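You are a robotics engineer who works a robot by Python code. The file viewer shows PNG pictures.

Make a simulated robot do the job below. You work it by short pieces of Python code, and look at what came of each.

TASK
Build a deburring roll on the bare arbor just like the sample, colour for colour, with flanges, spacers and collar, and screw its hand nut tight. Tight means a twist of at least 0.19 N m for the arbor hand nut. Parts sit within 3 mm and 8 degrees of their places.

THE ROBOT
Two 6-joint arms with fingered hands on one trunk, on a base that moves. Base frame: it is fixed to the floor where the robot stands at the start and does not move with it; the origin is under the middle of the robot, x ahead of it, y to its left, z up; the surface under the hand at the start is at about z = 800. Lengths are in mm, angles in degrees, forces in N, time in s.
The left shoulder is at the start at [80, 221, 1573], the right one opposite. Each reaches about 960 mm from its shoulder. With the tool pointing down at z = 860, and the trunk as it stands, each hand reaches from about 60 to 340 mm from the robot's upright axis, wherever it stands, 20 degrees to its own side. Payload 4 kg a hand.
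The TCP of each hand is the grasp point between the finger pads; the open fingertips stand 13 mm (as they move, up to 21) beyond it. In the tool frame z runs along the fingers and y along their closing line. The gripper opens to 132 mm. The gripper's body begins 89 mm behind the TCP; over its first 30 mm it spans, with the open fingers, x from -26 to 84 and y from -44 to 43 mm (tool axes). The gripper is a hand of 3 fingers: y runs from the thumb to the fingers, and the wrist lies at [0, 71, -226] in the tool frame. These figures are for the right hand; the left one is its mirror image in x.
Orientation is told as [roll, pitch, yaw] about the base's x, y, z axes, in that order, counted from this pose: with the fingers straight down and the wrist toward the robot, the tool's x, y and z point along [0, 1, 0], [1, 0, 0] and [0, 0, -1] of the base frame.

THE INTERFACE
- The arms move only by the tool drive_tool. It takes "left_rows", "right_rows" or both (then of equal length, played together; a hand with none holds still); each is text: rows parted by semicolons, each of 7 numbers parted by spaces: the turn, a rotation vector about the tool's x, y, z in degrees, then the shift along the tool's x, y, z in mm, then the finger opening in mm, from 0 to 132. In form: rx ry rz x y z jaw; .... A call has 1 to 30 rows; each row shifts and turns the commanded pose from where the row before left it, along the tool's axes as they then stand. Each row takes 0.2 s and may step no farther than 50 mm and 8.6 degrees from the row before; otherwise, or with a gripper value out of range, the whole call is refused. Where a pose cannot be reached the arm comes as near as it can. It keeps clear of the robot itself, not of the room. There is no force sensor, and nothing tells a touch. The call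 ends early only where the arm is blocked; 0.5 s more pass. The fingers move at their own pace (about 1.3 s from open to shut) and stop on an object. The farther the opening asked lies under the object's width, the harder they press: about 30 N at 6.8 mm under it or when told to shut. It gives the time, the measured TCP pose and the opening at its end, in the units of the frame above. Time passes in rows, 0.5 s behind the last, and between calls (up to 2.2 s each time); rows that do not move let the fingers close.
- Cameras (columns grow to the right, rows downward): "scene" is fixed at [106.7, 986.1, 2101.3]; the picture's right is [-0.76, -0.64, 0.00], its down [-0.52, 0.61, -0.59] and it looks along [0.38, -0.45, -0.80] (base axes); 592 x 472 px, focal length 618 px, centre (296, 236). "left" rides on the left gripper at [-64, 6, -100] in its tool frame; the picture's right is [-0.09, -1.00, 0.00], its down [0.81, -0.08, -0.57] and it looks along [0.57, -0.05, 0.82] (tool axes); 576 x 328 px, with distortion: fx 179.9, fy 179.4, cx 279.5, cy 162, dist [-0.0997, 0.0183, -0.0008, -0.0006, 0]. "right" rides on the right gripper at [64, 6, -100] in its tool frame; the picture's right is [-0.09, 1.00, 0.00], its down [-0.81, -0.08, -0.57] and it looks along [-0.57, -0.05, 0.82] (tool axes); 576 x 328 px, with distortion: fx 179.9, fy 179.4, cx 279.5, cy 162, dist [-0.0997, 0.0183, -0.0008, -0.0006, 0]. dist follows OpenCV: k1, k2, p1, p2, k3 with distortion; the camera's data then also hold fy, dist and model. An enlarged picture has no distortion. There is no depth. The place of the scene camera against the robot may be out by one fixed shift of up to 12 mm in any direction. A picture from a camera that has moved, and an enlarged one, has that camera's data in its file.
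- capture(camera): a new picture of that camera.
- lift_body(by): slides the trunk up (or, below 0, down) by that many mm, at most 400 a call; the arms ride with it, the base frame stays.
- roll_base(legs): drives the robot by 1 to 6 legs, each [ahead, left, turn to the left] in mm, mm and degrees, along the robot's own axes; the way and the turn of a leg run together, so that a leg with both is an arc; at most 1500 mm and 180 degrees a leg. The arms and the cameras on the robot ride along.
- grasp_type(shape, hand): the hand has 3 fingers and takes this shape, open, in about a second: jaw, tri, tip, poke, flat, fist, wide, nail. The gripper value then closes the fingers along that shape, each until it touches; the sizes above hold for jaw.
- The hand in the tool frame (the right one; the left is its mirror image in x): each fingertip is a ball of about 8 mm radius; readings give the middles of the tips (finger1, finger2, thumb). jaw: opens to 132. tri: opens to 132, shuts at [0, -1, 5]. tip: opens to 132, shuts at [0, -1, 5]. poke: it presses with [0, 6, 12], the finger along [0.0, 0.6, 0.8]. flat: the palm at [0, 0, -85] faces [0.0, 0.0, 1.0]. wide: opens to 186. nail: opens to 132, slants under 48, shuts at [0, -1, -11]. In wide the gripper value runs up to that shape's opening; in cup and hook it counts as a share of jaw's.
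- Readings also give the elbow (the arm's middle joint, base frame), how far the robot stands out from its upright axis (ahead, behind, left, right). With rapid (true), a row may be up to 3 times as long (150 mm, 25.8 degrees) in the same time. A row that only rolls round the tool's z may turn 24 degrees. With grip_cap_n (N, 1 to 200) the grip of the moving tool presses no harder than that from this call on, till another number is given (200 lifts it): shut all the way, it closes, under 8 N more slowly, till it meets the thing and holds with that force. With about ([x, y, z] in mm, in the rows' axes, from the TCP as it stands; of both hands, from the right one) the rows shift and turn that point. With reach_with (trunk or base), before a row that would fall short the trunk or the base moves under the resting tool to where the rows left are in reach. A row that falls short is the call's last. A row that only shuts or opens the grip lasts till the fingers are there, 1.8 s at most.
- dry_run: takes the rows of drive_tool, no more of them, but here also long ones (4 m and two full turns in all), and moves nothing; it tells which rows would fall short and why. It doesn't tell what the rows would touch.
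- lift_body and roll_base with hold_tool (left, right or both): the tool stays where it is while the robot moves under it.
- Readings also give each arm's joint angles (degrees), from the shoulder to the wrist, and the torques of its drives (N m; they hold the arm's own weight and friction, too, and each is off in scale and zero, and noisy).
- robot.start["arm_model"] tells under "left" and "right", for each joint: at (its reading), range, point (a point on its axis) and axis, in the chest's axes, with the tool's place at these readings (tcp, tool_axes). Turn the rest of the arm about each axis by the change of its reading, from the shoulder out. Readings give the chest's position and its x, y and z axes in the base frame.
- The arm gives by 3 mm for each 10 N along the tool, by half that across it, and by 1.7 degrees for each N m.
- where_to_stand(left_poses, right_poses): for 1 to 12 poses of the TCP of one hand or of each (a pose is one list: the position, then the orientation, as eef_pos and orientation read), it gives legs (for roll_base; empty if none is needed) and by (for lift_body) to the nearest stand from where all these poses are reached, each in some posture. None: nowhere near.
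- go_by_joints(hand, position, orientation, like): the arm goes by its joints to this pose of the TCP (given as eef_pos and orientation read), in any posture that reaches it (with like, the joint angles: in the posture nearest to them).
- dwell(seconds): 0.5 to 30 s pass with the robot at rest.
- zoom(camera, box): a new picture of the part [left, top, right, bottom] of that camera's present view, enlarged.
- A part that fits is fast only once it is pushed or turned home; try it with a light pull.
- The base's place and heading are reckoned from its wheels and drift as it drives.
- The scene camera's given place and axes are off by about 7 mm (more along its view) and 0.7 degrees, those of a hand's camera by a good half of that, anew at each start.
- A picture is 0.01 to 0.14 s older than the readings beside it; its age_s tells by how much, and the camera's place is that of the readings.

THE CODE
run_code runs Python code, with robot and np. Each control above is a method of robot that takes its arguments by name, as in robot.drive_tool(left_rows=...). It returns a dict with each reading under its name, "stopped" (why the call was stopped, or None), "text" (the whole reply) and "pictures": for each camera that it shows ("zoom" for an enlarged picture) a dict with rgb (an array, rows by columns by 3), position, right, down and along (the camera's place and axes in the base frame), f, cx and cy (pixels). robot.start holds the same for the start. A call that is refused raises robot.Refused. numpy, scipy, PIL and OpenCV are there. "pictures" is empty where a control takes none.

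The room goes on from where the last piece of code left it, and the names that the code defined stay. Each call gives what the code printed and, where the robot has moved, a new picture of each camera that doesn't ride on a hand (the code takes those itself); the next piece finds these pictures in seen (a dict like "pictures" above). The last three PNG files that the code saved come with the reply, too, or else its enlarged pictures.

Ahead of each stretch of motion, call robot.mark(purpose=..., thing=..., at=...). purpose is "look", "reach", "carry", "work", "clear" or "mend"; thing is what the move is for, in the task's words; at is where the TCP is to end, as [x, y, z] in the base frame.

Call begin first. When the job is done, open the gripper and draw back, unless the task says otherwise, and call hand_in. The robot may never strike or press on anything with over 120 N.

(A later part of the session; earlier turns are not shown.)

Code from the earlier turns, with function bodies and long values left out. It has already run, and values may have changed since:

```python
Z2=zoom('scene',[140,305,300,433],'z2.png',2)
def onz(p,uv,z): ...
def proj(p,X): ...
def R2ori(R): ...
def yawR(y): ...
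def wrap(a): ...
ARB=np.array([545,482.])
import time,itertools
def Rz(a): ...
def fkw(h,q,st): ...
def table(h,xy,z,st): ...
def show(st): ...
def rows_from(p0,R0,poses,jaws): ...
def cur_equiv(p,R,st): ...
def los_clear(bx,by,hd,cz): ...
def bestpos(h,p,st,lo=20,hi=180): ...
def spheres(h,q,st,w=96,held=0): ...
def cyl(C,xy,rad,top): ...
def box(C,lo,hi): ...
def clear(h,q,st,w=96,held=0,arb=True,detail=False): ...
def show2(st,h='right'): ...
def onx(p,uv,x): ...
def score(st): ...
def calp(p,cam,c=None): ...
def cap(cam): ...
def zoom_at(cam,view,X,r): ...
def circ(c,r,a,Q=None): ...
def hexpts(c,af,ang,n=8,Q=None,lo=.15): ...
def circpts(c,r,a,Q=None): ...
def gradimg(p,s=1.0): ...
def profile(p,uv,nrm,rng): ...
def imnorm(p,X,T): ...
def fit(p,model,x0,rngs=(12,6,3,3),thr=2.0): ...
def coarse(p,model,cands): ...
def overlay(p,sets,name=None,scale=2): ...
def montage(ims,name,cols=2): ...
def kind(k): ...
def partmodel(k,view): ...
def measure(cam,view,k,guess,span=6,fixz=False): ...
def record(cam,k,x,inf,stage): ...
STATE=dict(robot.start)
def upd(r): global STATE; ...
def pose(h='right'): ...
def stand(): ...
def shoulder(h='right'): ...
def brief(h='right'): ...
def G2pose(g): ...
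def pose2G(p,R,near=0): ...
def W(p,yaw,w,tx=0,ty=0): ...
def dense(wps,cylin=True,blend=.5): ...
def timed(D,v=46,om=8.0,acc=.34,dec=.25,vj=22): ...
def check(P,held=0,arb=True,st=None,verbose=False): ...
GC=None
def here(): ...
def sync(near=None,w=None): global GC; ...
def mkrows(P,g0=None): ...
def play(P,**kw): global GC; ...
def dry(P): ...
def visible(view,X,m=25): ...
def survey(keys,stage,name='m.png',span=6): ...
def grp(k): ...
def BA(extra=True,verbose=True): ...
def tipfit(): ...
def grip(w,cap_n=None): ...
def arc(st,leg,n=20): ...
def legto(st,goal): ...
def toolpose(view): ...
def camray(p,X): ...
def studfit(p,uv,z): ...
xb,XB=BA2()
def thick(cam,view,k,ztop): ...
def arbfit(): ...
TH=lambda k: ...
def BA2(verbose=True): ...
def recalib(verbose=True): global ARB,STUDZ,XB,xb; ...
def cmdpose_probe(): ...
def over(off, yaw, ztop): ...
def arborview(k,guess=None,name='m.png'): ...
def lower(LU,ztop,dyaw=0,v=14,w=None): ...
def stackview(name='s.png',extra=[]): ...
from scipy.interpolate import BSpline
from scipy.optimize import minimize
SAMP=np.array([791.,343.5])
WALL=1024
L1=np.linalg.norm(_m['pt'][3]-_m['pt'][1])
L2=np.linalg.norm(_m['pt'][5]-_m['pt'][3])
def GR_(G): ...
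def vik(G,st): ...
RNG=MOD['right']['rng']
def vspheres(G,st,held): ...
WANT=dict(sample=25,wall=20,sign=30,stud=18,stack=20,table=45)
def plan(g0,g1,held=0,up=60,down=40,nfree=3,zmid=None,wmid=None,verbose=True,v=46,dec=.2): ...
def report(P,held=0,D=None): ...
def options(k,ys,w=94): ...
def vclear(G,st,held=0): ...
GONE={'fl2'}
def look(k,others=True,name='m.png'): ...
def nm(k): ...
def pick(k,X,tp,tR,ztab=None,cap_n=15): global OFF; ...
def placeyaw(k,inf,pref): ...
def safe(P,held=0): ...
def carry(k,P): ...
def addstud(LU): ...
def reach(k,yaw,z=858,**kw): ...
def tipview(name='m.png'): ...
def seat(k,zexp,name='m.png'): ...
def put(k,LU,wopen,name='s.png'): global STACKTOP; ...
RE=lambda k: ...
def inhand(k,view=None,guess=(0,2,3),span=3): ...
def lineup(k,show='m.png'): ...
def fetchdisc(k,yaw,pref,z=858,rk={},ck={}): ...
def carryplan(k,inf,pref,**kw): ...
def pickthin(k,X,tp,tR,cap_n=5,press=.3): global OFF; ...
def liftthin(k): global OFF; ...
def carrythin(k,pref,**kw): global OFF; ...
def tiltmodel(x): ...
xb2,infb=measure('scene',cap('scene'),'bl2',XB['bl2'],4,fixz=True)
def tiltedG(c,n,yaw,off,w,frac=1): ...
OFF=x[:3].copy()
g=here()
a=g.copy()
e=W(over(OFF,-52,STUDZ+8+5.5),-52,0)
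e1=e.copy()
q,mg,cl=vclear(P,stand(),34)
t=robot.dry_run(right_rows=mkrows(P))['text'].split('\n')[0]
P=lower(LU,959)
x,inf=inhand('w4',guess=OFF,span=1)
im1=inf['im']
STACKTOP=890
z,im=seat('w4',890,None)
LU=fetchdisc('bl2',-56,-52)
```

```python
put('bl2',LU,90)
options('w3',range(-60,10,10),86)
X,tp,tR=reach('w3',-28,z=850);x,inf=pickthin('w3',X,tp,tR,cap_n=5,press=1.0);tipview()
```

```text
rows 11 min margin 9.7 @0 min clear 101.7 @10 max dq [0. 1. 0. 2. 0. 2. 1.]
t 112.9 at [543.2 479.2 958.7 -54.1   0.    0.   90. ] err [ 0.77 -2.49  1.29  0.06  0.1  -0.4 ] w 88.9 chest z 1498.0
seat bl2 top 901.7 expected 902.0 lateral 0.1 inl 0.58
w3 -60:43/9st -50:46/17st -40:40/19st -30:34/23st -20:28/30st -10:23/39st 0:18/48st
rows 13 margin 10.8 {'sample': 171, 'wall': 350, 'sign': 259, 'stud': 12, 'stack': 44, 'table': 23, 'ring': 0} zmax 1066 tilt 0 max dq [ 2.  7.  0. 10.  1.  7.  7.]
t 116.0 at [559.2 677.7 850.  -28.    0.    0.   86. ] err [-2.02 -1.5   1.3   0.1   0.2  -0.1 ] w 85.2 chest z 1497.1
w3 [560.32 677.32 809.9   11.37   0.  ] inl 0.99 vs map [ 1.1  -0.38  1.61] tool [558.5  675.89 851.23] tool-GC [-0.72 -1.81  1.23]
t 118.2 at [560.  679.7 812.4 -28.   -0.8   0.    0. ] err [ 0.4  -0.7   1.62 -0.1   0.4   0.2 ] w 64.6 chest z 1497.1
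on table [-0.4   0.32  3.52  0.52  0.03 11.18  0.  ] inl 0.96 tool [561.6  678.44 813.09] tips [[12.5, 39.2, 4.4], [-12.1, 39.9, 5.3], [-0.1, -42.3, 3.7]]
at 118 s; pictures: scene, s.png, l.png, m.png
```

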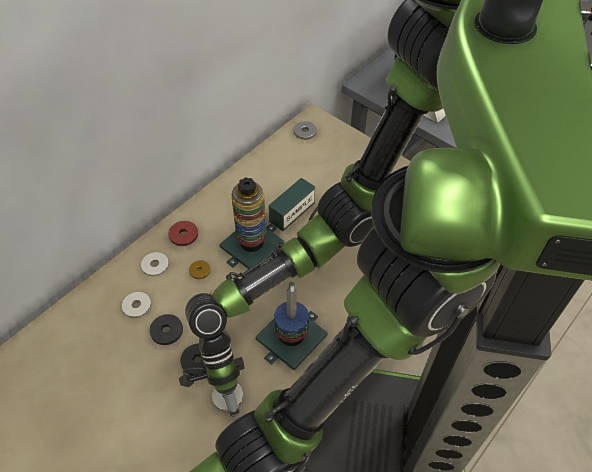

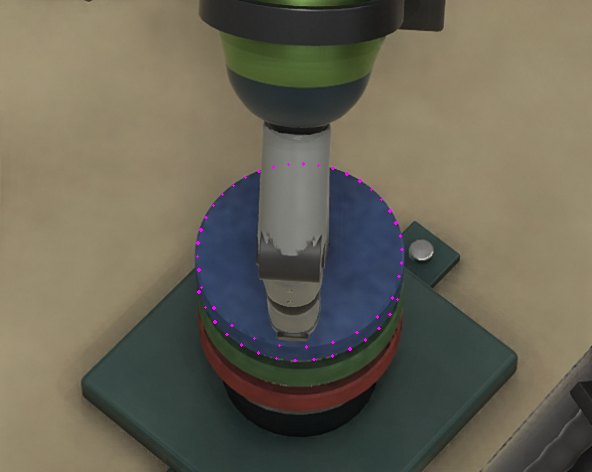

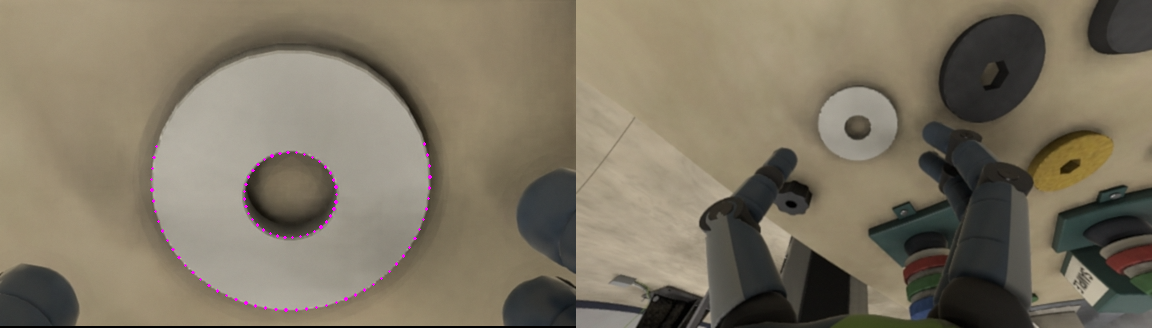

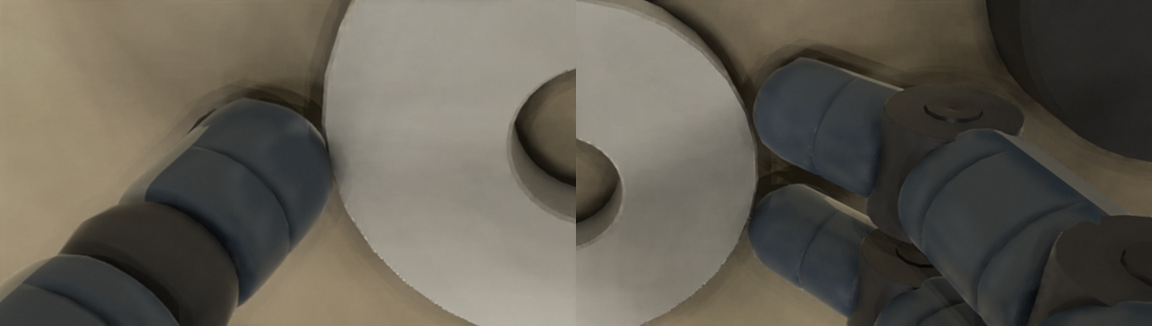

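```python
robot.mark(purpose='carry',thing='spacer',at=list((GC[:3]+[0,0,17]).round()))
g=here();play(np.array([g+[0,0,z,0,0,0,0] for z in (.5,1,1.4)]));print(STATE['right_fingertips'])
x,inf=inhand('w3',guess=OFF);print(x,inf['inl'])
g=here();play(np.array([g+[0,0,z,0,0,0,0] for z in (.5,1.5,3.5,8,15)]),grip_cap_n=2);print(STATE['right_fingertips'])
x,inf=inhand('w3',guess=OFF);print(x,inf['inl']);tipview('a.png')
upd(robot.dwell(seconds=4));print(STATE['right_gripper_width'],STATE['right_fingertips'])
x,inf=inhand('w3',guess=OFF);print(x,inf['inl']);tipview('b.png')
```

```text
t 119.0 at [560.  679.7 813.8 -28.   -0.8   0.    0. ] err [ 0.5  -0.9   0.42 -0.1   0.4   0.2 ] w 60.0 chest z 1497.1
[[11.9, 36.7, 4.6], [-11.9, 38.8, 4.5], [0.0, -40.4, 3.5]]
[-0.61  0.35  3.88  0.68  0.16 11.2   0.  ] 0.9326923076923077
t 120.5 at [560.  679.7 828.8 -28.   -0.8   0.    0. ] err [ 0.9  -1.3   0.02  0.    0.2  -0.  ] w 60.9 chest z 1497.1
[[11.9, 36.7, 4.6], [-11.9, 38.8, 4.5], [0.0, -40.4, 3.5]]
[-0.68  0.38  4.27  0.45 -0.32 11.21  0.  ] 0.8076923076923077
60.9 [[11.9, 36.7, 4.6], [-11.9, 38.8, 4.5], [0.0, -40.4, 3.5]]
[-0.68  0.39  4.27  0.43 -0.32 11.21  0.  ] 0.7980769230769231
at 124 s; pictures: scene, a.png, b.png
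```

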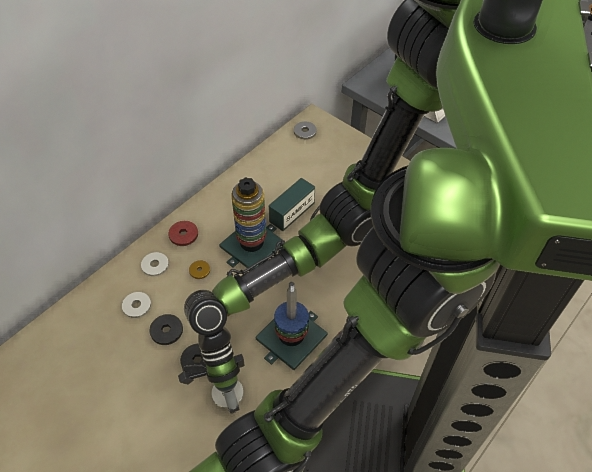

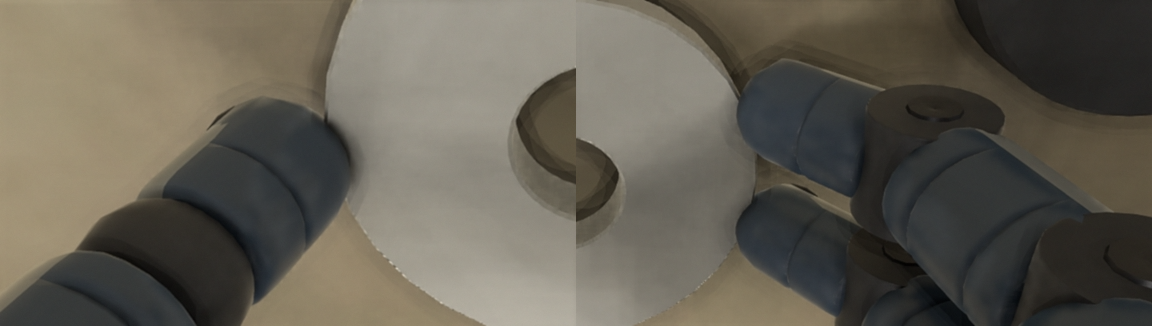

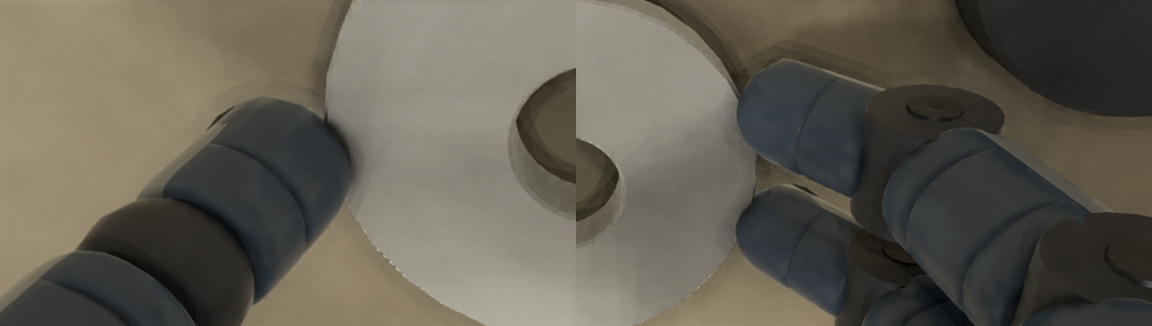

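```python
OFF=x[:3].copy()
Z2c=calp(Z2,'scene');NUT=onz(Z2c,(995/2,798/2),818.3);print('nut',NUT)
V=cap('right');pn_=zoom_at('right',V,NUT,28);a_=np.linspace(0,6.28,30);overlay(pn_,[(proj(pn_,circ(NUT,6.5,a_)),'magenta'),(proj(pn_,circ(NUT,20,a_)),'cyan')],'n.png',1)
def regripplan(k,S,ztop,yaw,deeper=5.0,zc=13):
    tp,tR=toolpose(cap('right'));err=np.clip((tp+pose()[0])/2-GC[:3],-1.5,1.5)*.6
    g=here();zb=ztop+14+(OFF[2]-4.0)-(8-TH(k))*0
    b=g.copy();b[:3]=np.r_[np.asarray(S[:2])-(yawR(yaw)@OFF)[:2],zb]-err;b[3]=yaw
    a0=g.copy();a0[2]=max(g[2],zb+zc);a1=b.copy();a1[2]=zb+zc
    P=timed(dense([g,a0,a1,b],cylin=False,blend=[(.9,.3),(.25,.8)]),v=28,om=6,acc=.25,dec=.12)
    o=b.copy();o[6]=2*kind(k)[0]+5;d=o.copy();d[2]-=deeper;d[4]=0;c=d.copy();c[6]=0
    return P,np.array([o,d,c])
P,Q=regripplan('w3',NUT,818.3,-22);print(P.round(1),Q.round(1));q,mg,cl=vclear(np.vstack([P,Q]),stand(),34);print(mg.min(),{k:v.min().round() for k,v in cl.items()})
```

```text
nut [450.9  645.42 818.3 ]
[[559.8 679.6 832.5 -28.   -0.8   0.    0. ]
 [554.3 678.  840.4 -27.7  -0.8   0.    0. ]
 [539.3 673.4 844.9 -26.9  -0.8   0.    0. ]
 [518.3 667.1 845.6 -25.7  -0.8   0.    0. ]
 [498.9 661.2 845.6 -24.6  -0.8   0.    0. ]
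 [482.4 656.3 845.6 -23.7  -0.8   0.    0. ]
 [468.9 652.2 845.2 -23.   -0.8   0.    0. ]
 [458.4 649.  843.3 -22.4  -0.8   0.    0. ]
 [452.  647.1 839.2 -22.1  -0.8   0.    0. ]
 [450.7 646.7 834.6 -22.   -0.8   0.    0. ]
 [450.7 646.7 832.7 -22.   -0.8   0.    0. ]] [[450.7 646.7 832.7 -22.   -0.8   0.   73. ]
 [450.7 646.7 827.7 -22.    0.    0.   73. ]
 [450.7 646.7 827.7 -22.    0.    0.    0. ]]
35.740812015232564 {'sample': np.float64(198.0), 'wall': np.float64(352.0), 'sign': np.float64(309.0), 'stud': np.float64(25.0), 'stack': np.float64(94.0), 'table': np.float64(1.0), 'ring': np.float64(113.0)}
at 124 s; pictures: n.png
```

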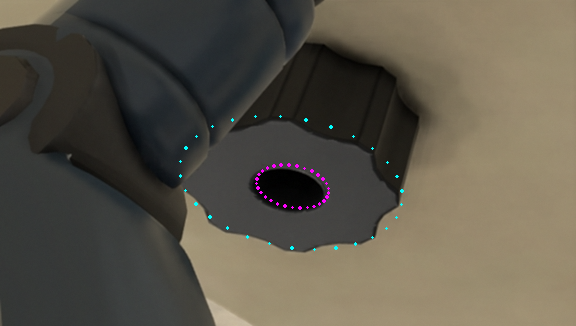

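```python
def regrip(k,P,Q,cap_n=6):
    global OFF
    t=robot.dry_run(right_rows=mkrows(np.vstack([P,Q])))['text'].split('\n')[0];assert t.startswith('every row'),t
    robot.mark(purpose='carry',thing=nm(k),at=list(P[-1,:3].round()));play(P)
    x,inf=inhand(k,guess=OFF);print('set down',x,'inl %.2f'%inf['inl']);assert STATE['right_gripper_width']>2*kind(k)[0]-14
    robot.mark(purpose='reach',thing=nm(k),at=list(Q[-1,:3].round()));play(Q,grip_cap_n=cap_n)
    x,inf=inhand(k,guess=x[:3]-[0,0,4.5]);print('regripped',x,'inl %.2f'%inf['inl'],STATE['right_fingertips']);OFF=x[:3].copy();inf['im'].save('m.png');return x,inf
x,inf=regrip('w3',P,Q)
```

```text
t 126.9 at [450.7 646.7 832.7 -22.   -0.8   0.    0. ] err [-2.2  -3.48  0.44  0.1   0.2  -0.4 ] w 60.9 chest z 1497.1
set down [-0.58  0.41  4.14  0.28 -0.61 11.15  0.  ] inl 0.88
t 129.2 at [450.7 646.7 827.7 -22.    0.    0.    0. ] err [-1.5  -1.08  0.14  0.1  -0.1  -0.1 ] w 60.3 chest z 1497.1
regripped [-1.18  1.76 -1.02  0.49 -0.94 11.15  0.  ] inl 0.87 [[12.2, 37.9, 5.1], [-11.3, 38.7, 5.2], [0.0, -38.5, 3.6]]
at 129 s; pictures: scene, m.png
```

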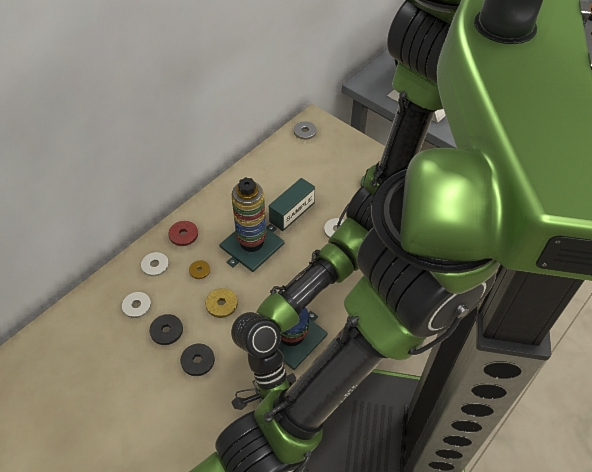

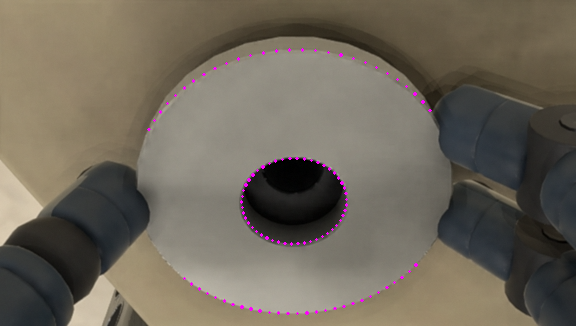

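```python
P=carryplan('w3',inf,-50);carry('w3',P);assert STATE['right_gripper_width']>50;LU=lineup('w3')
for k in ('bl1','gr2','yel2','w5','w7','yel1','red1','w1','w2','fl1','collar'): options(k,range(0,250,15),2*kind(k)[0]+16)
```

```text
place yaw -50.0
rows 12 margin 10.4 {'sample': 184, 'wall': 381, 'sign': 303, 'stud': 11, 'stack': 67, 'table': 0, 'ring': 0} zmax 1063 tilt 0 max dq [ 4.  3.  0. 10.  1.  5.  6.]
t 132.1 at [ 544.7  481.  1044.9  -50.     0.     0.     0. ] err [ 1.16 -1.55  0.41  0.    0.2  -0.2 ] w 59.8 chest z 1496.4
w3 in hand [-1.28  1.61 -0.57  1.17 -0.36 11.2   0.  ] inl 0.85 | hand-cam shift [-0.43 -0.36] inl 0.96 | scene shift [-2.67 -0.7 ] inl 0.45 | d [-1.34 -1.03 -1.53] -> off [ 0.18 -1.9  13.27] tilt [ 0.7 -1.1] ang 40.2
bl1 0:7/206st 15:15/196st 30:16/187st 45:15/178st 60:13/170st 75:11/161st 90:6/152st 105:-7/144st 120:-2/139st 135:-6/140st 150:-9/146st 165:-11/156st 180:-11/170st 195:-11/185st 210:-10/200st 225:-8/214st 240:-6/219si
gr2 0:-4/105si 15:1/113si 30:9/102si 45:18/96si 60:28/97si 75:38/96si 90:38/101si 105:33/111si 120:11/122si 135:-2/122si 150:22/122si 165:19/122si 180:16/122si 195:15/122si 210:14/110si 225:14/100si 240:5/97si
yel2 0:8/173st 15:16/184st 30:25/194st 45:25/200si 60:22/200st 75:17/186st 90:5/155st 105:-9/120st 120:-23/102st 135:-30/97st 150:-34/96st 165:-34/95st 180:-32/95st 195:-29/96st 210:-26/100st 225:-21/106st 240:-17/113st
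w5 0:-13/29si 15:-11/28si 30:-7/31si 45:-1/38si 60:4/49si 75:12/62si 90:21/63si 105:30/63si 120:29/60si 135:28/47si 150:26/37si 165:0/31si 180:18/29si 195:27/31si 210:28/37si 225:30/47si 240:26/52si
w7 0:0/166st 15:1/173st 30:1/184st 45:1/172st 60:1/163st 75:1/160st 90:1/163st 105:1/172st 120:1/186st 135:-1/201st 150:-16/197st 165:-31/173sa 180:-46/135sa 195:-60/115sa 210:-71/117sa 225:-57/138sa 240:-42/112st
yel1 0:0/63sa 15:-5/75sa 30:-8/81st 45:-10/91st 60:-10/88st 75:-8/79st 90:-4/68st 105:1/58st 120:7/50st 135:15/43st 150:24/35st 165:34/35st 180:43/40st 195:41/44st 210:23/54st 225:1/65sa 240:6/62sa
red1 0:-39/-51wa 15:-44/-48wa 30:-45/-41wa 45:-41/-30wa 60:-34/-15wa 75:-24/1wa 90:-10/11wa 105:4/13wa 120:21/18wa 135:37/15wa 150:46/5wa 165:40/0wa 180:29/-2wa 195:8/-4sa 210:-1/-4sa 225:20/-4sa 240:37/-6wa
w1 0:-77/-36wa 15:-85/-34wa 30:-89/-27wa 45:-89/-15wa 60:-84/-1wa 75:-76/16wa 90:-64/26wa 105:-49/28wa 120:-33/33wa 135:-15/31wa 150:1/22wa 165:16/15wa 180:29/13wa 195:25/15wa 210:2/22wa 225:5/20wa 240:27/8wa
w2 0:-100/17wa 15:-111/20wa 30:-118/27wa 45:-121/38wa 60:-120/53wa 75:-114/70wa 90:-105/80wa 105:-92/82wa 120:-76/87wa 135:-59/86wa 150:-41/76wa 165:-24/70wa 180:-9/68wa 195:3/70wa 210:11/76wa 225:-3/75wa 240:12/62wa
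fl1 0:-56/-54wa 15:-46/-51wa 30:-33/-44wa 45:-18/-33wa 60:-1/-18wa 75:15/-1wa 90:31/8wa 105:41/11wa 120:33/15wa 135:16/14wa 150:-6/4wa 165:13/-1wa 180:32/-3wa 195:40/-1wa 210:33/4wa 225:17/3wa 240:0/-8wa
collar 0:0/40sa 15:-3/52sa 30:-4/62sa 45:-4/52sa 60:-3/45sa 75:0/44sa 90:4/49sa 105:10/58sa 120:17/54sa 135:26/38sa 150:35/26sa 165:44/22sa 180:43/25sa 195:25/36sa 210:3/22sa 225:3/7sa 240:24/-3sa
at 132 s; pictures: scene, m.png
```

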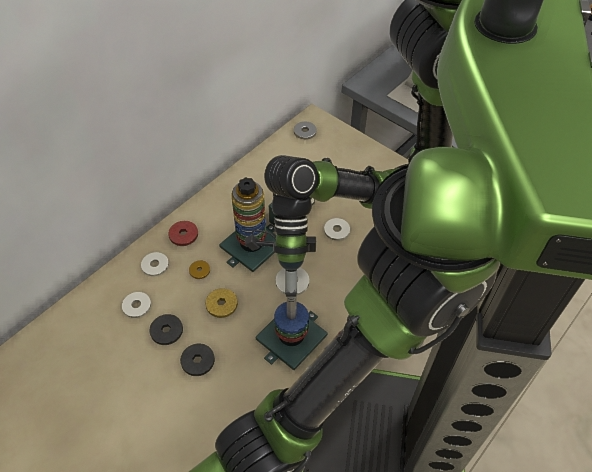

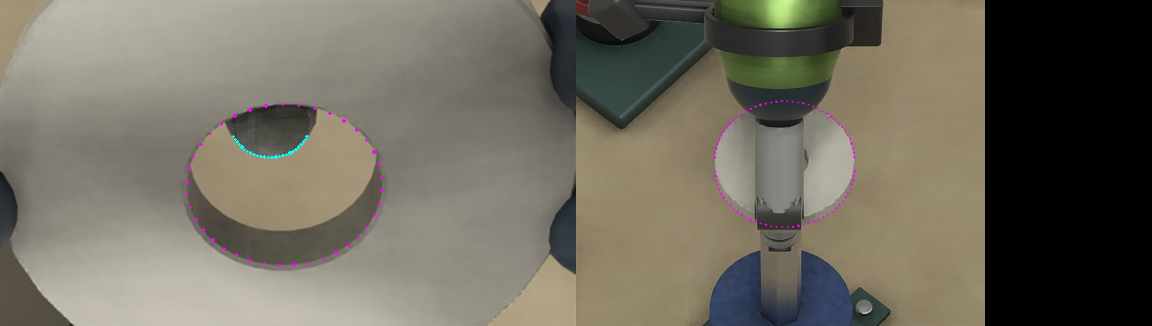

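```python
put('w3',LU,92)
_inh=inhand
def lineup(k,show='m.png'):
    V=cap('right');x,inf=inhand(k,V,guess=OFF,span=2);sc=1.02 if k[0]=='w' else 1.006 if kind(k)[1]=='h' else 1.0
    c=V['position']+(inf['c']-V['position'])*sc;S=np.r_[ARB,STUDZ]
    ph=zoom_at('right',V,c,15);v=ph['position']-S;a0=np.arctan2(v[1],v[0]);a=a0+np.pi+np.linspace(-1.2,1.2,26)
    m=lambda y:circpts([y[0],y[1],STUDZ],5.0,a)
    g=np.arange(-4.5,4.6,.3);y=coarse(ph,m,[[S[0]+i,S[1]+j] for i in g for j in g]);y,i1=fit(ph,m,y,(4,3,2),thr=1.2)
    S1=np.r_[y,STUDZ];u1=S1-ph['position'];u1/=np.linalg.norm(u1)
    sv=cap('scene');R=kind(k)[0];ps=zoom_at('scene',sv,c,R+6);vv=ps['position']-c;b0=np.arctan2(vv[1],vv[0]);ch=1.0 if kind(k)[1]=='h' else .5
    def m2(y):
        P,T=circpts([y[0],y[1],c[2]-ch*.5],R-ch*.3,b0+np.linspace(1.6,2*np.pi-1.6,40));P2,T2=circpts([y[0],y[1],c[2]-TH(k)+ch],R,b0+np.linspace(-1.5,1.5,40))
        return np.r_[P,P2],np.r_[T,T2]
    g=np.arange(-4,4.1,.5);y2=coarse(ps,m2,[[c[0]+i,c[1]+j] for i in g for j in g]);y2,i2=fit(ps,m2,y2,(3,2,2))
    C2=np.r_[y2,c[2]];u2=C2-ps['position'];u2/=np.linalg.norm(u2);lat=np.array([-np.sin(b0),np.cos(b0),0]);al=np.cross(u2,lat)
    M1=np.eye(3)-np.outer(u1,u1);M2=np.outer(lat,lat)/.35**2+np.outer(al,al)/(.5 if ch==1 else .9)**2;w1=1/.2**2 if i1['inl']>.6 else 0;w2=1 if i2['inl']>.35 else 0
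    d=np.linalg.solve(w1*M1+w2*M2+np.eye(3)/.9**2,w1*M1@(S-S1)+w2*M2@(C2-c));off=c+d-S
    print(k,'in hand',x.round(2),'inl %.2f'%inf['inl'],'| hand-cam shift',(S-S1)[:2],'inl %.2f'%i1['inl'],'| scene shift',(C2-c)[:2],'inl %.2f'%i2['inl'],'| d',d,'-> off',off,'tilt',(inf['n'][:2]*57.3).round(1),'ang %.1f'%inf['ang'])
    hole=(circ(inf['c'],x[5],np.linspace(0,6.28,40)) if kind(k)[1]=='c' else hexpts(inf['c'],x[5],inf['ang'])[0])
    if show: montage([overlay(ph,[(i1['uv'],'cyan'),(proj(ph,hole),'magenta')],scale=1),overlay(ps,[(i2['uv'],'magenta')],scale=1).resize((409,326))],show)
    return dict(off=off,x=x,inf=inf,tool=inf['tp']+d,ok=w1>0 and inf['inl']>.6,ok2=w2>0,S1=S1,ph=ph)
P=plan(here(),W([*XB['bl1'][:2],858],58,94),up=125,down=50,zmid=900,nfree=4);print(np.c_[P[:,:5],vik(P,stand())[0][:,[0,1,3,4,5,6]]].round());dry(P)
```

```text
rows 10 min margin 11.2 @0 min clear 103.3 @9 max dq [0. 1. 0. 2. 0. 2. 1.]
t 135.3 at [544.6 482.9 960.8 -50.    0.    0.   92. ] err [-0.66 -2.35  2.82  0.    0.2  -0.1 ] w 91.4 chest z 1496.4
seat w3 top 910.7 expected 910.0 lateral 0.1 inl 0.67
rows 24 margin 7.9 {'sample': 102, 'wall': 333, 'sign': 153, 'stud': 14, 'stack': 38, 'table': 31, 'ring': -4} zmax 1065 tilt 12 max dq [16.  6.  0.  5. 12.  6. 24.]
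[[ 545.  483.  970.  -50.    0.  -32.  -18.  126.   36.  -90.  118.]
 [ 546.  483.  994.  -50.    0.  -32.  -17.  129.   36.  -94.  121.]
 [ 553.  480. 1032.  -52.    0.  -30.  -15.  134.   37.  -99.  125.]
 [ 577.  467. 1065.  -55.    0.  -24.  -13.  138.   39. -105.  127.]
 [ 600.  433. 1053.  -58.   -0.  -16.  -16.  139.   40. -107.  121.]
 [ 599.  399. 1025.  -55.   -2.  -11.  -22.  138.   40. -107.  112.]
 [ 588.  367.  995.  -49.   -4.   -9.  -27.  137.   38. -107.  100.]
 [ 576.  335.  967.  -43.   -6.   -6.  -33.  135.   35. -107.   88.]
 [ 563.  302.  940.  -35.   -8.   -2.  -37.  133.   31. -107.   74.]
 [ 551.  270.  916.  -28.  -10.    4.  -42.  131.   25. -107.   58.]
 [ 539.  238.  897.  -20.  -11.   13.  -45.  129.   17. -107.   39.]
 [ 526.  208.  885.  -12.  -12.   28.  -48.  128.    7. -107.   15.]
 [ 516.  185.  883.   -5.  -11.   44.  -49.  128.   -5. -107.  -10.]
 [ 514.  160.  883.    3.  -10.   58.  -47.  127.  -15. -107.  -32.]
 [ 517.  128.  881.   10.   -8.   67.  -43.  125.  -24. -104.  -49.]
 [ 521.   93.  877.   18.   -5.   74.  -39.  123.  -30. -101.  -63.]
 [ 526.   57.  875.   25.   -3.   78.  -34.  120.  -35.  -97.  -74.]
 [ 533.   21.  876.   33.   -2.   82.  -30.  118.  -38.  -92.  -84.]
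 [ 539.  -12.  882.   41.   -1.   85.  -27.  117.  -39.  -87.  -94.]
 [ 543.  -41.  888.   48.   -0.   88.  -24.  116.  -38.  -82. -103.]
 [ 546.  -62.  888.   53.    0.   90.  -22.  115.  -37.  -78. -110.]
 [ 548.  -77.  878.   57.    0.   92.  -21.  112.  -36.  -73. -114.]
 [ 549.  -80.  864.   58.    0.   93.  -20.  109.  -36.  -71. -114.]
 [ 549.  -81.  858.   58.    0.   93.  -20.  108.  -36.  -70. -113.]]
right hand would fall short: row 11, 12, 13, 14, 15, 16, 17, 18, 19, 20 (row 11: the arm would meet the robot's body; short by 22.0 mm and 4.0 degrees; another posture of the arm reaches the last pose; with reach_with the robot looks for a place from which the rows are in reach)
at 135 s; pictures: scene, s.png
```

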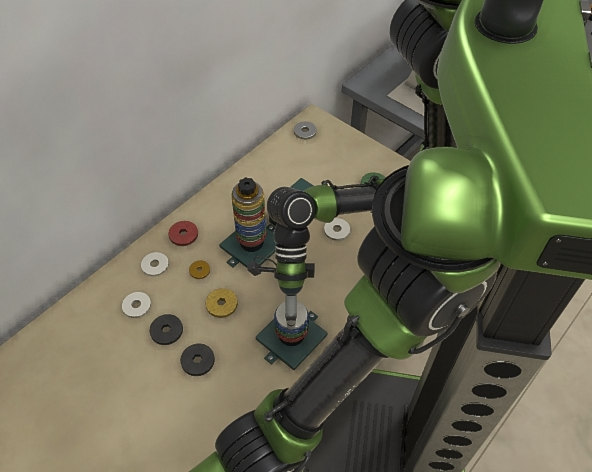

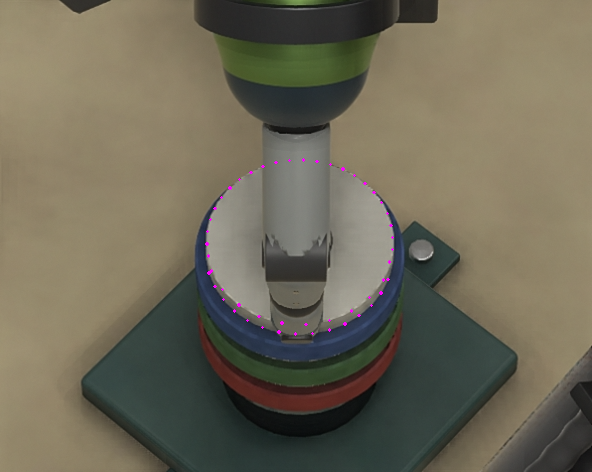

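```python
_vc=vclear
def vclear(G,st,held=0):
    q,C,r,nh,d0=vspheres(G,st,held);n,k,_=C.shape;F=C.reshape(-1,3);sh=lambda v:v.reshape(n,k)-r
    T=G[:,:3]-[0,0,14]
    out={'sample':np.minimum(np.minimum(sh(cyl(F,SAMP,38,1013)),sh(cyl(F,SAMP,24,1039))).min(1),cyl(T,SAMP,24+40,1039)),'wall':sh(WALL-F[:,0]).min(1),'sign':np.minimum(sh(box(F,(758,122,790),(816,260,862))).min(1),box(T,(720,85,790),(855,300,862)))}
    out['stud']=np.minimum(sh(cyl(F,ARB,6,STUDZ)),sh(cyl(F,ARB,11,1008))).min(1);out['stack']=sh(cyl(F,ARB,38,STACKTOP)).min(1);out['table']=sh(F[:,2]-813).min(1)
    e=np.linalg.norm(G[:,:2]-ARB,axis=1);out['ring']=np.maximum(np.maximum(9-e,G[:,2]-(STUDZ+18)),e-75)
    Fr=(F-[st[0],st[1],0])@Rz(st[2]);out['body']=np.minimum(sh(box(Fr,(-300,-137,0),(-55,137,2000)))[:,nh+2:],sh(box(Fr,(-200,-120,st[3]-60),(130,120,2000)))[:,nh+2:]).min(1)
    i=[0,1,3,4,5,6];mg=np.minimum(q[:,i]-RNG[i,0],RNG[i,1]-q[:,i]);mg=np.c_[mg,(L1+L2-d0)*1.2,-q[:,5]-12]
    return q,mg.min(1),out
WANT['body']=28
print(vclear(P,stand())[2]['body'].round())
P=plan(here(),W([*XB['bl1'][:2],858],58,94),up=125,down=50,zmid=900,nfree=4);print(np.c_[P[:,:5],vik(P,stand())[0][:,[0,1,3,4,5,6]]].round());dry(P)
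```

```text
[  70.   69.   67.   64.   51.   38.   33.   30.   20.   -1.  -43. -108. -123.  -71.  -27.   -3.    5.   12.   18.   24.   28.   31.   32.   32.]
rows 35 margin 3.6 {'sample': 10, 'wall': 171, 'sign': 8, 'stud': 13, 'stack': 18, 'table': 31, 'ring': -11, 'body': 0} zmax 1056 tilt 27 max dq [ 9.  8.  0.  8.  7.  9. 18.]
[[ 545.  483.  971.  -50.   -0.  -32.  -18.  126.   36.  -90.  118.]
 [ 548.  482.  996.  -50.   -0.  -32.  -17.  129.   36.  -94.  121.]
 [ 561.  475. 1033.  -52.   -1.  -29.  -15.  134.   36. -101.  125.]
 [ 590.  454. 1056.  -58.   -4.  -24.  -13.  138.   34. -107.  127.]
 [ 608.  427. 1050.  -65.   -7.  -21.  -15.  139.   30. -106.  129.]
 [ 605.  405. 1033.  -72.  -10.  -20.  -20.  139.   25. -102.  132.]
 [ 584.  388. 1011.  -80.  -12.  -24.  -25.  139.   19.  -94.  139.]
 [ 553.  370.  984.  -87.  -14.  -31.  -32.  138.   13.  -85.  150.]
 [ 531.  350.  951.  -88.  -16.  -37.  -36.  135.   10.  -78.  155.]
 [ 540.  347.  931.  -80.  -18.  -35.  -35.  131.   12.  -79.  145.]
 [ 559.  349.  922.  -73.  -19.  -31.  -32.  128.   15.  -82.  133.]
 [ 581.  350.  917.  -65.  -20.  -26.  -30.  126.   17.  -86.  122.]
 [ 606.  347.  913.  -57.  -21.  -21.  -28.  125.   18.  -91.  110.]
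 [ 632.  340.  910.  -49.  -22.  -16.  -26.  123.   18.  -95.   97.]
 [ 659.  329.  908.  -42.  -23.  -10.  -25.  122.   17.  -99.   84.]
 [ 685.  314.  906.  -34.  -23.   -3.  -23.  120.   15. -103.   70.]
 [ 711.  293.  905.  -26.  -24.    4.  -22.  119.   13. -107.   54.]
 [ 734.  268.  903.  -18.  -25.   12.  -21.  118.    9. -109.   38.]
 [ 755.  237.  902.  -10.  -25.   21.  -20.  117.    5. -111.   21.]
 [ 772.  203.  901.   -2.  -26.   29.  -18.  115.    1. -111.    3.]
 [ 784.  165.  901.    5.  -26.   38.  -16.  114.   -3. -111.  -14.]
 [ 790.  123.  900.   13.  -27.   47.  -14.  111.   -7. -109.  -32.]
 [ 790.   79.  899.   21.  -27.   56.  -11.  109.  -10. -107.  -49.]
 [ 783.   34.  899.   29.  -27.   64.   -8.  106.  -11. -104.  -65.]
 [ 769.   -8.  898.   36.  -27.   71.   -5.  103.  -13. -101.  -80.]
 [ 748.  -48.  898.   43.  -27.   78.   -2.  100.  -13.  -98.  -93.]
 [ 720.  -83.  896.   50.  -26.   84.    0.   97.  -13.  -94. -106.]
 [ 684. -110.  895.   57.  -24.   90.    1.   97.  -14.  -91. -117.]
 [ 640. -120.  893.   62.  -21.   94.   -2.   99.  -15.  -87. -126.]
 [ 604.  -96.  890.   61.  -14.   94.  -10.  107.  -21.  -82. -125.]
 [ 585.  -68.  891.   58.   -8.   90.  -17.  113.  -28.  -81. -117.]
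 [ 564.  -66.  895.   57.   -2.   90.  -21.  115.  -34.  -78. -114.]
 [ 551.  -78.  879.   58.   -0.   92.  -20.  112.  -35.  -73. -115.]
 [ 549.  -80.  865.   58.   -0.   93.  -20.  110.  -36.  -71. -114.]
 [ 549.  -81.  858.   58.    0.   93.  -20.  108.  -36.  -70. -113.]]
every row is in reach
at 135 s; pictures: scene
```

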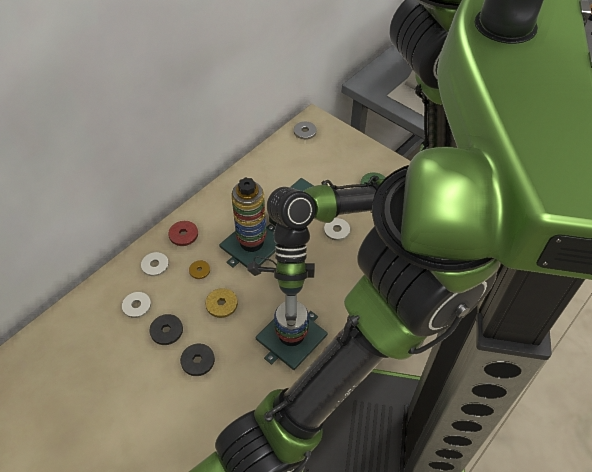

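```python
st=stand();t0=time.time()
def okq(q):
    p,R,_=fkw('right',np.array(q,float),st)
    r=robot.where_to_stand(right_poses=[list(map(float,p))+list(map(float,R2ori(R)))]);return ('legs: []' in r['text']) and ('by: 0.0' in r['text'])
LIM={}
for q1 in (-30,-15,-5,5,15,30,45,60,75,90,100):
    lo,hi=-64,-5
    if okq([q1,lo,0,120,0,-60,0]): LIM[q1]=lo;continue
    for _ in range(5):
        mid=(lo+hi)/2
        if okq([q1,mid,0,120,0,-60,0]): hi=mid
        else: lo=mid
    LIM[q1]=hi
print({k:round(v,1) for k,v in LIM.items()},time.time()-t0)
```

```text
{-30: -64, -15: -64, -5: -64, 5: -64, 15: -64, 30: -23.4, 45: -23.4, 60: -29.0, 75: -56.6, 90: -64, 100: -64} 5.3444812297821045
at 135 s; pictures: scene
```

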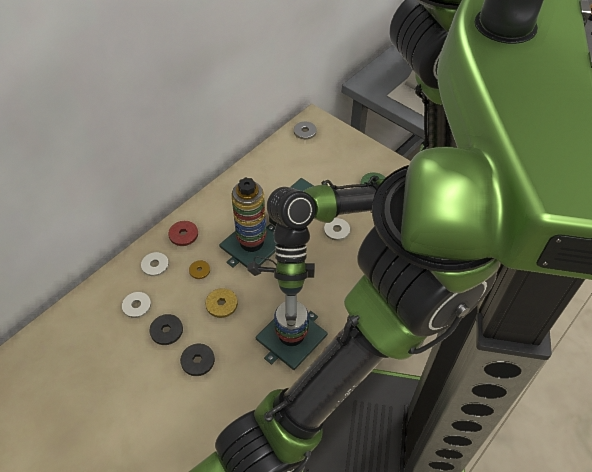

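```python
WANT['body']=2
def plan(g0,g1,held=0,up=60,down=40,nfree=3,zmid=None,wmid=None,verbose=True,v=46,dec=.2,init=None,om=8.0):
    st=stand();S=shoulder();hd=st[2]
    def toc(g): d=g[:2]-S;return np.r_[np.hypot(*d),hd+wrap(np.degrees(np.arctan2(d[1],d[0]))-hd),g[2:]]
    a=toc(g0);b=toc(g1);a1=a.copy();a1[2]+=up;b1=b.copy();b1[2]+=down
    if init is not None: nfree=len(init)
    nc=nfree+4;kn=np.r_[[0]*4,np.linspace(0,1,nc-2)[1:-1],[1]*4];u=np.linspace(0,1,70);Bm=BSpline.design_matrix(u,kn,3).toarray();Bd=BSpline.design_matrix(np.linspace(0,1,400),kn,3).toarray()
    base=np.array([a1+(b1-a1)*t for t in np.linspace(0,1,nfree+2)[1:-1]]);base[:,2]=np.maximum(base[:,2],zmid or 0);base[:,6]=g1[6] if wmid is None else wmid
    if init is not None: base[:,:5]=init
    SC=np.array([40,8,40,10,4])
    def path(x,B):
        M=base.copy();M[:,:5]+=x.reshape(nfree,5)*SC;D=B@np.vstack([a,a1,M,b1,b]);r,an=D[:,0].copy(),np.radians(D[:,1]);D[:,0]=S[0]+r*np.cos(an);D[:,1]=S[1]+r*np.sin(an);return D
    q,mg,cl=vclear(np.array([g0,g1]),st,held)
    def cost(x):
        D=path(x,Bm);q,mg_,c=vclear(D,st,held);d=np.diff(D,axis=0);lin=np.linalg.norm(d[:,:3],axis=1)/46;rot=np.linalg.norm(d[:,3:6],axis=1)/8
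        J=((lin**4+rot**4+1e-12)**.25).sum()+.35*(lin+rot).sum()+.02*np.abs(np.diff(q,axis=0)).sum()/8+.02*(D[:,4]**2).mean()*(3 if held else 1)
        dd=np.diff(d,axis=0);J+=12*((dd[:,:3]/46)**2).sum()+12*((dd[:,3:5]/8)**2).sum()
        e0=np.linalg.norm(D[:,:2]-g0[:2],axis=1);e1=np.linalg.norm(D[:,:2]-g1[:2],axis=1)
        for k in c:
            want=np.minimum(WANT[k],np.minimum(cl[k][0]-1+.3*e0,cl[k][1]-1+.3*e1));J+=.03*(np.maximum(want-c[k],0)**2).sum()
        want=np.minimum(6.5,np.minimum(mg[0]+.05*e0,mg[1]+.05*e1));J+=.3*(np.maximum(want-mg_,0)**2).sum()
        return J
    s=minimize(cost,np.zeros(nfree*5),method='L-BFGS-B',options=dict(maxiter=120,eps=1e-4))
    D=path(s.x,Bd);P=timed(D,v=v,dec=dec,om=om);report(P,held,D if verbose else None);print('cost %.1f'%s.fun);return P
def showP(P): print(np.c_[P[:,:5],vik(P,stand())[0][:,[0,1,3,4,5,6]]].round())
g1=W([*XB['bl1'][:2],858],58,94)
PA=plan(here(),g1,up=125,down=50,init=[[190,65,1040,-40,-8],[110,60,880,40,-10],[230,30,900,110,0],[320,-30,910,85,0]]);dry(PA)
PB=plan(here(),g1,up=125,down=50,init=[[250,55,1060,-70,0],[260,10,960,-90,-3],[260,-45,880,-70,-15],[260,-70,880,0,-8]]);dry(PB)
showP(PA);showP(PB)
```

```text
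rows 33 margin 5.3 {'sample': 31, 'wall': 240, 'sign': 29, 'stud': 14, 'stack': 38, 'table': 31, 'ring': -7, 'body': 0} zmax 1051 tilt 19 max dq [10.  6.  0.  6.  6.  7. 13.]
cost 58.1
every row is in reach
rows 32 margin 6.3 {'sample': 30, 'wall': 205, 'sign': 28, 'stud': 14, 'stack': 38, 'table': 31, 'ring': -1, 'body': 1} zmax 1069 tilt 28 max dq [ 9.  2.  0.  5.  6.  7. 16.]
cost 51.0
every row is in reach
[[ 545.  483.  971.  -50.   -0.  -32.  -18.  126.   36.  -90.  118.]
 [ 545.  481.  996.  -50.   -0.  -32.  -17.  130.   36.  -94.  121.]
 [ 547.  471. 1035.  -50.   -2.  -32.  -16.  136.   35. -101.  125.]
 [ 553.  433. 1051.  -48.   -7.  -31.  -18.  141.   33. -109.  123.]
 [ 557.  394. 1030.  -42.  -12.  -29.  -24.  142.   29. -110.  113.]
 [ 557.  365. 1007.  -34.  -14.  -28.  -29.  141.   27. -109.  102.]
 [ 556.  343.  988.  -27.  -16.  -27.  -33.  140.   25. -108.   91.]
 [ 555.  326.  971.  -19.  -17.  -26.  -36.  139.   23. -107.   80.]
 [ 553.  312.  956.  -11.  -18.  -24.  -39.  137.   20. -107.   70.]
 [ 552.  301.  942.   -3.  -19.  -22.  -41.  136.   18. -106.   59.]
 [ 552.  292.  930.    5.  -19.  -20.  -43.  134.   15. -106.   48.]
 [ 552.  285.  919.   13.  -19.  -18.  -44.  133.   12. -106.   37.]
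 [ 555.  281.  909.   21.  -19.  -15.  -44.  131.    9. -106.   26.]
 [ 559.  278.  902.   29.  -19.  -12.  -43.  130.    5. -106.   14.]
 [ 566.  278.  896.   37.  -19.   -9.  -42.  128.    1. -107.    3.]
 [ 575.  279.  891.   44.  -19.   -6.  -41.  127.   -3. -107.   -8.]
 [ 588.  281.  889.   52.  -18.   -4.  -38.  126.   -7. -108.  -19.]
 [ 603.  283.  888.   60.  -18.   -1.  -36.  124.  -11. -108.  -30.]
 [ 623.  284.  888.   68.  -17.    1.  -32.  123.  -15. -109.  -41.]
 [ 648.  282.  891.   76.  -15.    3.  -28.  121.  -19. -109.  -53.]
 [ 683.  268.  897.   83.  -12.    8.  -23.  119.  -25. -108.  -66.]
 [ 708.  231.  903.   82.   -8.   14.  -20.  117.  -31. -109.  -73.]
 [ 715.  186.  907.   77.   -4.   22.  -19.  117.  -35. -109.  -77.]
 [ 712.  141.  909.   71.   -2.   30.  -19.  116.  -37. -108.  -80.]
 [ 700.   97.  910.   67.   -1.   39.  -19.  116.  -39. -105.  -84.]
 [ 683.   55.  910.   64.    0.   49.  -19.  116.  -40. -101.  -89.]
 [ 661.   16.  909.   61.    1.   58.  -20.  116.  -41.  -96.  -94.]
 [ 632.  -19.  906.   60.    1.   69.  -20.  116.  -40.  -89. -100.]
 [ 601.  -47.  899.   59.    0.   78.  -20.  115.  -38.  -83. -106.]
 [ 575.  -66.  890.   58.    0.   86.  -20.  114.  -37.  -78. -111.]
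 [ 557.  -76.  877.   58.    0.   90.  -20.  112.  -36.  -74. -113.]
 [ 550.  -80.  865.   58.    0.   92.  -20.  110.  -36.  -71. -114.]
 [ 549.  -81.  858.   58.    0.   93.  -20.  108.  -36.  -70. -113.]]
[[ 545.  483.  971.  -50.    0.  -32.  -18.  126.   36.  -90.  118.]
 [ 546.  482.  996.  -50.    0.  -32.  -17.  129.   36.  -94.  121.]
 [ 551.  478. 1035.  -51.    0.  -30.  -15.  135.   37. -100.  125.]
 [ 572.  462. 1069.  -54.   -0.  -25.  -14.  140.   39. -107.  128.]
 [ 605.  432. 1066.  -60.   -1.  -16.  -15.  140.   39. -108.  125.]
 [ 633.  401. 1051.  -65.   -2.   -7.  -17.  139.   39. -109.  120.]
 [ 658.  367. 1034.  -70.   -4.    1.  -18.  138.   38. -108.  115.]
 [ 678.  332. 1015.  -75.   -6.    9.  -19.  135.   36. -108.  110.]
 [ 696.  296.  995.  -78.   -9.   16.  -20.  132.   33. -108.  104.]
 [ 712.  259.  974.  -79.  -12.   21.  -19.  129.   29. -108.   98.]
 [ 728.  222.  954.  -78.  -17.   26.  -18.  125.   24. -109.   89.]
 [ 742.  184.  935.  -73.  -21.   31.  -17.  121.   19. -109.   77.]
 [ 748.  148.  922.  -65.  -25.   36.  -18.  119.   14. -108.   63.]
 [ 746.  117.  913.  -58.  -27.   42.  -19.  118.   10. -108.   49.]
 [ 738.   90.  906.  -50.  -27.   48.  -20.  118.    7. -108.   33.]
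 [ 725.   67.  902.  -42.  -28.   56.  -21.  118.    4. -108.   18.]
 [ 709.   47.  899.  -34.  -27.   63.  -21.  117.    0. -109.    2.]
 [ 692.   30.  896.  -27.  -26.   70.  -22.  117.   -3. -109.  -13.]
 [ 674.   15.  895.  -19.  -25.   76.  -21.  117.   -7. -109.  -28.]
 [ 656.    4.  894.  -11.  -24.   81.  -21.  116.  -10. -108.  -41.]
 [ 638.   -6.  894.   -4.  -22.   85.  -20.  116.  -14. -107.  -54.]
 [ 622.  -15.  894.    4.  -21.   88.  -19.  116.  -17. -105.  -65.]
 [ 606.  -22.  894.   12.  -19.   90.  -19.  115.  -21. -103.  -75.]
 [ 593.  -29.  895.   19.  -16.   91.  -19.  115.  -23. -100.  -84.]
 [ 581.  -37.  897.   26.  -14.   92.  -19.  115.  -26.  -97.  -92.]
 [ 571.  -45.  898.   34.  -11.   92.  -19.  116.  -29.  -93.  -99.]
 [ 563.  -54.  898.   41.   -8.   92.  -19.  116.  -31.  -89. -105.]
 [ 556.  -63.  896.   48.   -5.   92.  -19.  115.  -33.  -84. -110.]
 [ 552.  -71.  890.   53.   -3.   92.  -20.  114.  -34.  -79. -113.]
 [ 550.  -78.  879.   56.   -1.   93.  -20.  112.  -35.  -74. -114.]
 [ 549.  -80.  864.   58.   -0.   93.  -20.  110.  -36.  -71. -114.]
 [ 549.  -81.  858.   58.    0.   93.  -20.  108.  -36.  -70. -113.]]
at 135 s; pictures: scene
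```

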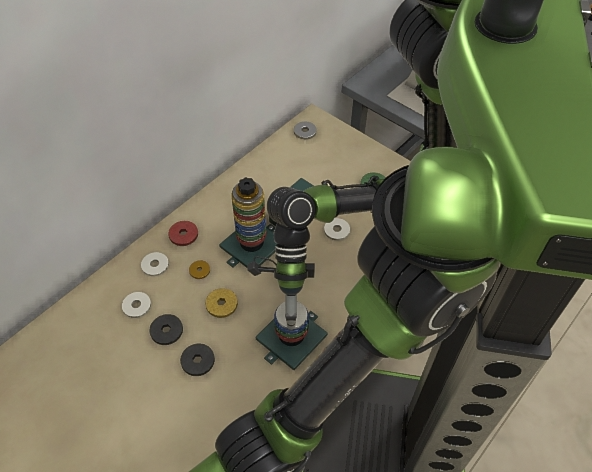

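```python
from scipy.interpolate import CubicSpline
def retime(P,**kw):
    A=np.vstack([here(),P]);return timed(CubicSpline(np.arange(len(A)),A)(np.linspace(0,len(A)-1,600)),**kw)
P=retime(PB,v=49,om=8.5,dec=.25,acc=.38);report(P);assert len(P)<=30;safe(P)
robot.mark(purpose='reach',thing='blue disc',at=[549,-81,813]);play(P);X,tp,tR=look('bl1',name='l.png')
x,inf=pick('bl1',X,tp,tR,ztab=13.3,cap_n=10)
P=carryplan('bl1',inf,202,init=[[300,-55,960,80,0],[280,-10,1050,130,0],[280,45,1065,180,0]]);showP(P);dry(P)
```

```text
rows 30 margin 6.3 {'sample': 33, 'wall': 206, 'sign': 30, 'stud': 23, 'stack': 49, 'table': 31, 'ring': 0, 'body': 1} zmax 1071 tilt 28 max dq [10.  2.  0.  6.  6.  7. 17.]
t 142.0 at [548.9 -80.5 858.   58.    0.    0.   94. ] err [ 0.66  1.02 -0.2  -0.1   0.2   0.3 ] w 94.3 chest z 1497.3
bl1 [549.49 -77.55 813.76  19.95  36.5 ] inl 0.85 vs map [0.55 2.97 1.48] tool [548.4  -78.44 859.01] tool-GC [-0.54  2.08  1.01]
t 145.5 at [548.9 -81.5 814.1  58.    0.    0.    0. ] err [ 0.53 -0.8  -0.06 -0.1   0.2   0.3 ] w 68.8 chest z 1497.3
in hand [ 1.19  1.75  1.2   0.3   0.47 19.76  7.97] inl 0.92 ang 35.9 tool [550.48 -81.7  814.89] tips [[12.5, 43.5, 5.0], [-11.9, 42.5, 5.0], [-0.1, -43.2, 3.9]]
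place yaw 201.3
rows 24 margin 6.4 {'sample': 31, 'wall': 215, 'sign': 104, 'stud': 15, 'stack': 125, 'table': -12, 'ring': 4, 'body': 1} zmax 1085 tilt 1 max dq [8. 2. 0. 6. 1. 5. 3.]
cost 35.8
[[ 549.  -81.  824.   58.   -0.   93.  -19.  102.  -37.  -65. -110.]
 [ 556.  -79.  847.   59.   -0.   91.  -20.  106.  -36.  -69. -112.]
 [ 578.  -68.  878.   63.   -0.   86.  -21.  112.  -35.  -73. -115.]
 [ 610.  -48.  903.   70.   -1.   79.  -21.  117.  -35.  -77. -116.]
 [ 642.  -23.  924.   77.   -1.   71.  -21.  120.  -34.  -81. -118.]
 [ 671.    5.  944.   85.   -1.   62.  -21.  124.  -34.  -84. -119.]
 [ 696.   36.  966.   92.   -1.   54.  -21.  127.  -34.  -88. -120.]
 [ 717.   68.  989.   99.   -1.   46.  -20.  130.  -35.  -92. -122.]
 [ 734.  103. 1012.  106.   -1.   38.  -18.  133.  -35.  -96. -124.]
 [ 747.  140. 1035.  114.   -1.   30.  -16.  136.  -36. -100. -126.]
 [ 755.  180. 1055.  121.   -1.   22.  -14.  138.  -37. -103. -128.]
 [ 756.  222. 1071.  129.   -0.   13.  -13.  139.  -37. -106. -130.]
 [ 751.  263. 1080.  137.   -0.    5.  -12.  140.  -38. -108. -131.]
 [ 739.  302. 1085.  145.   -0.   -4.  -11.  141.  -39. -108. -131.]
 [ 722.  339. 1085.  153.   -0.  -12.  -11.  141.  -39. -109. -131.]
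 [ 700.  372. 1083.  161.   -0.  -20.  -11.  140.  -39. -108. -130.]
 [ 674.  401. 1079.  169.   -0.  -28.  -12.  140.  -39. -108. -130.]
 [ 646.  426. 1075.  176.   -0.  -35.  -12.  140.  -38. -107. -129.]
 [ 617.  447. 1071.  184.   -0.  -42.  -13.  139.  -38. -106. -129.]
 [ 593.  461. 1067.  190.   -0.  -48.  -13.  139.  -38. -105. -129.]
 [ 573.  471. 1064.  195.   -0.  -52.  -13.  138.  -37. -104. -129.]
 [ 558.  477. 1060.  199.   -0.  -55.  -14.  138.  -37. -103. -129.]
 [ 548.  480. 1055.  201.   -0.  -57.  -14.  137.  -37. -102. -128.]
 [ 546.  481. 1050.  201.    0.  -58.  -14.  137.  -37. -101. -128.]]
every row is in reach
at 145 s; pictures: scene, l.png, m.png
```

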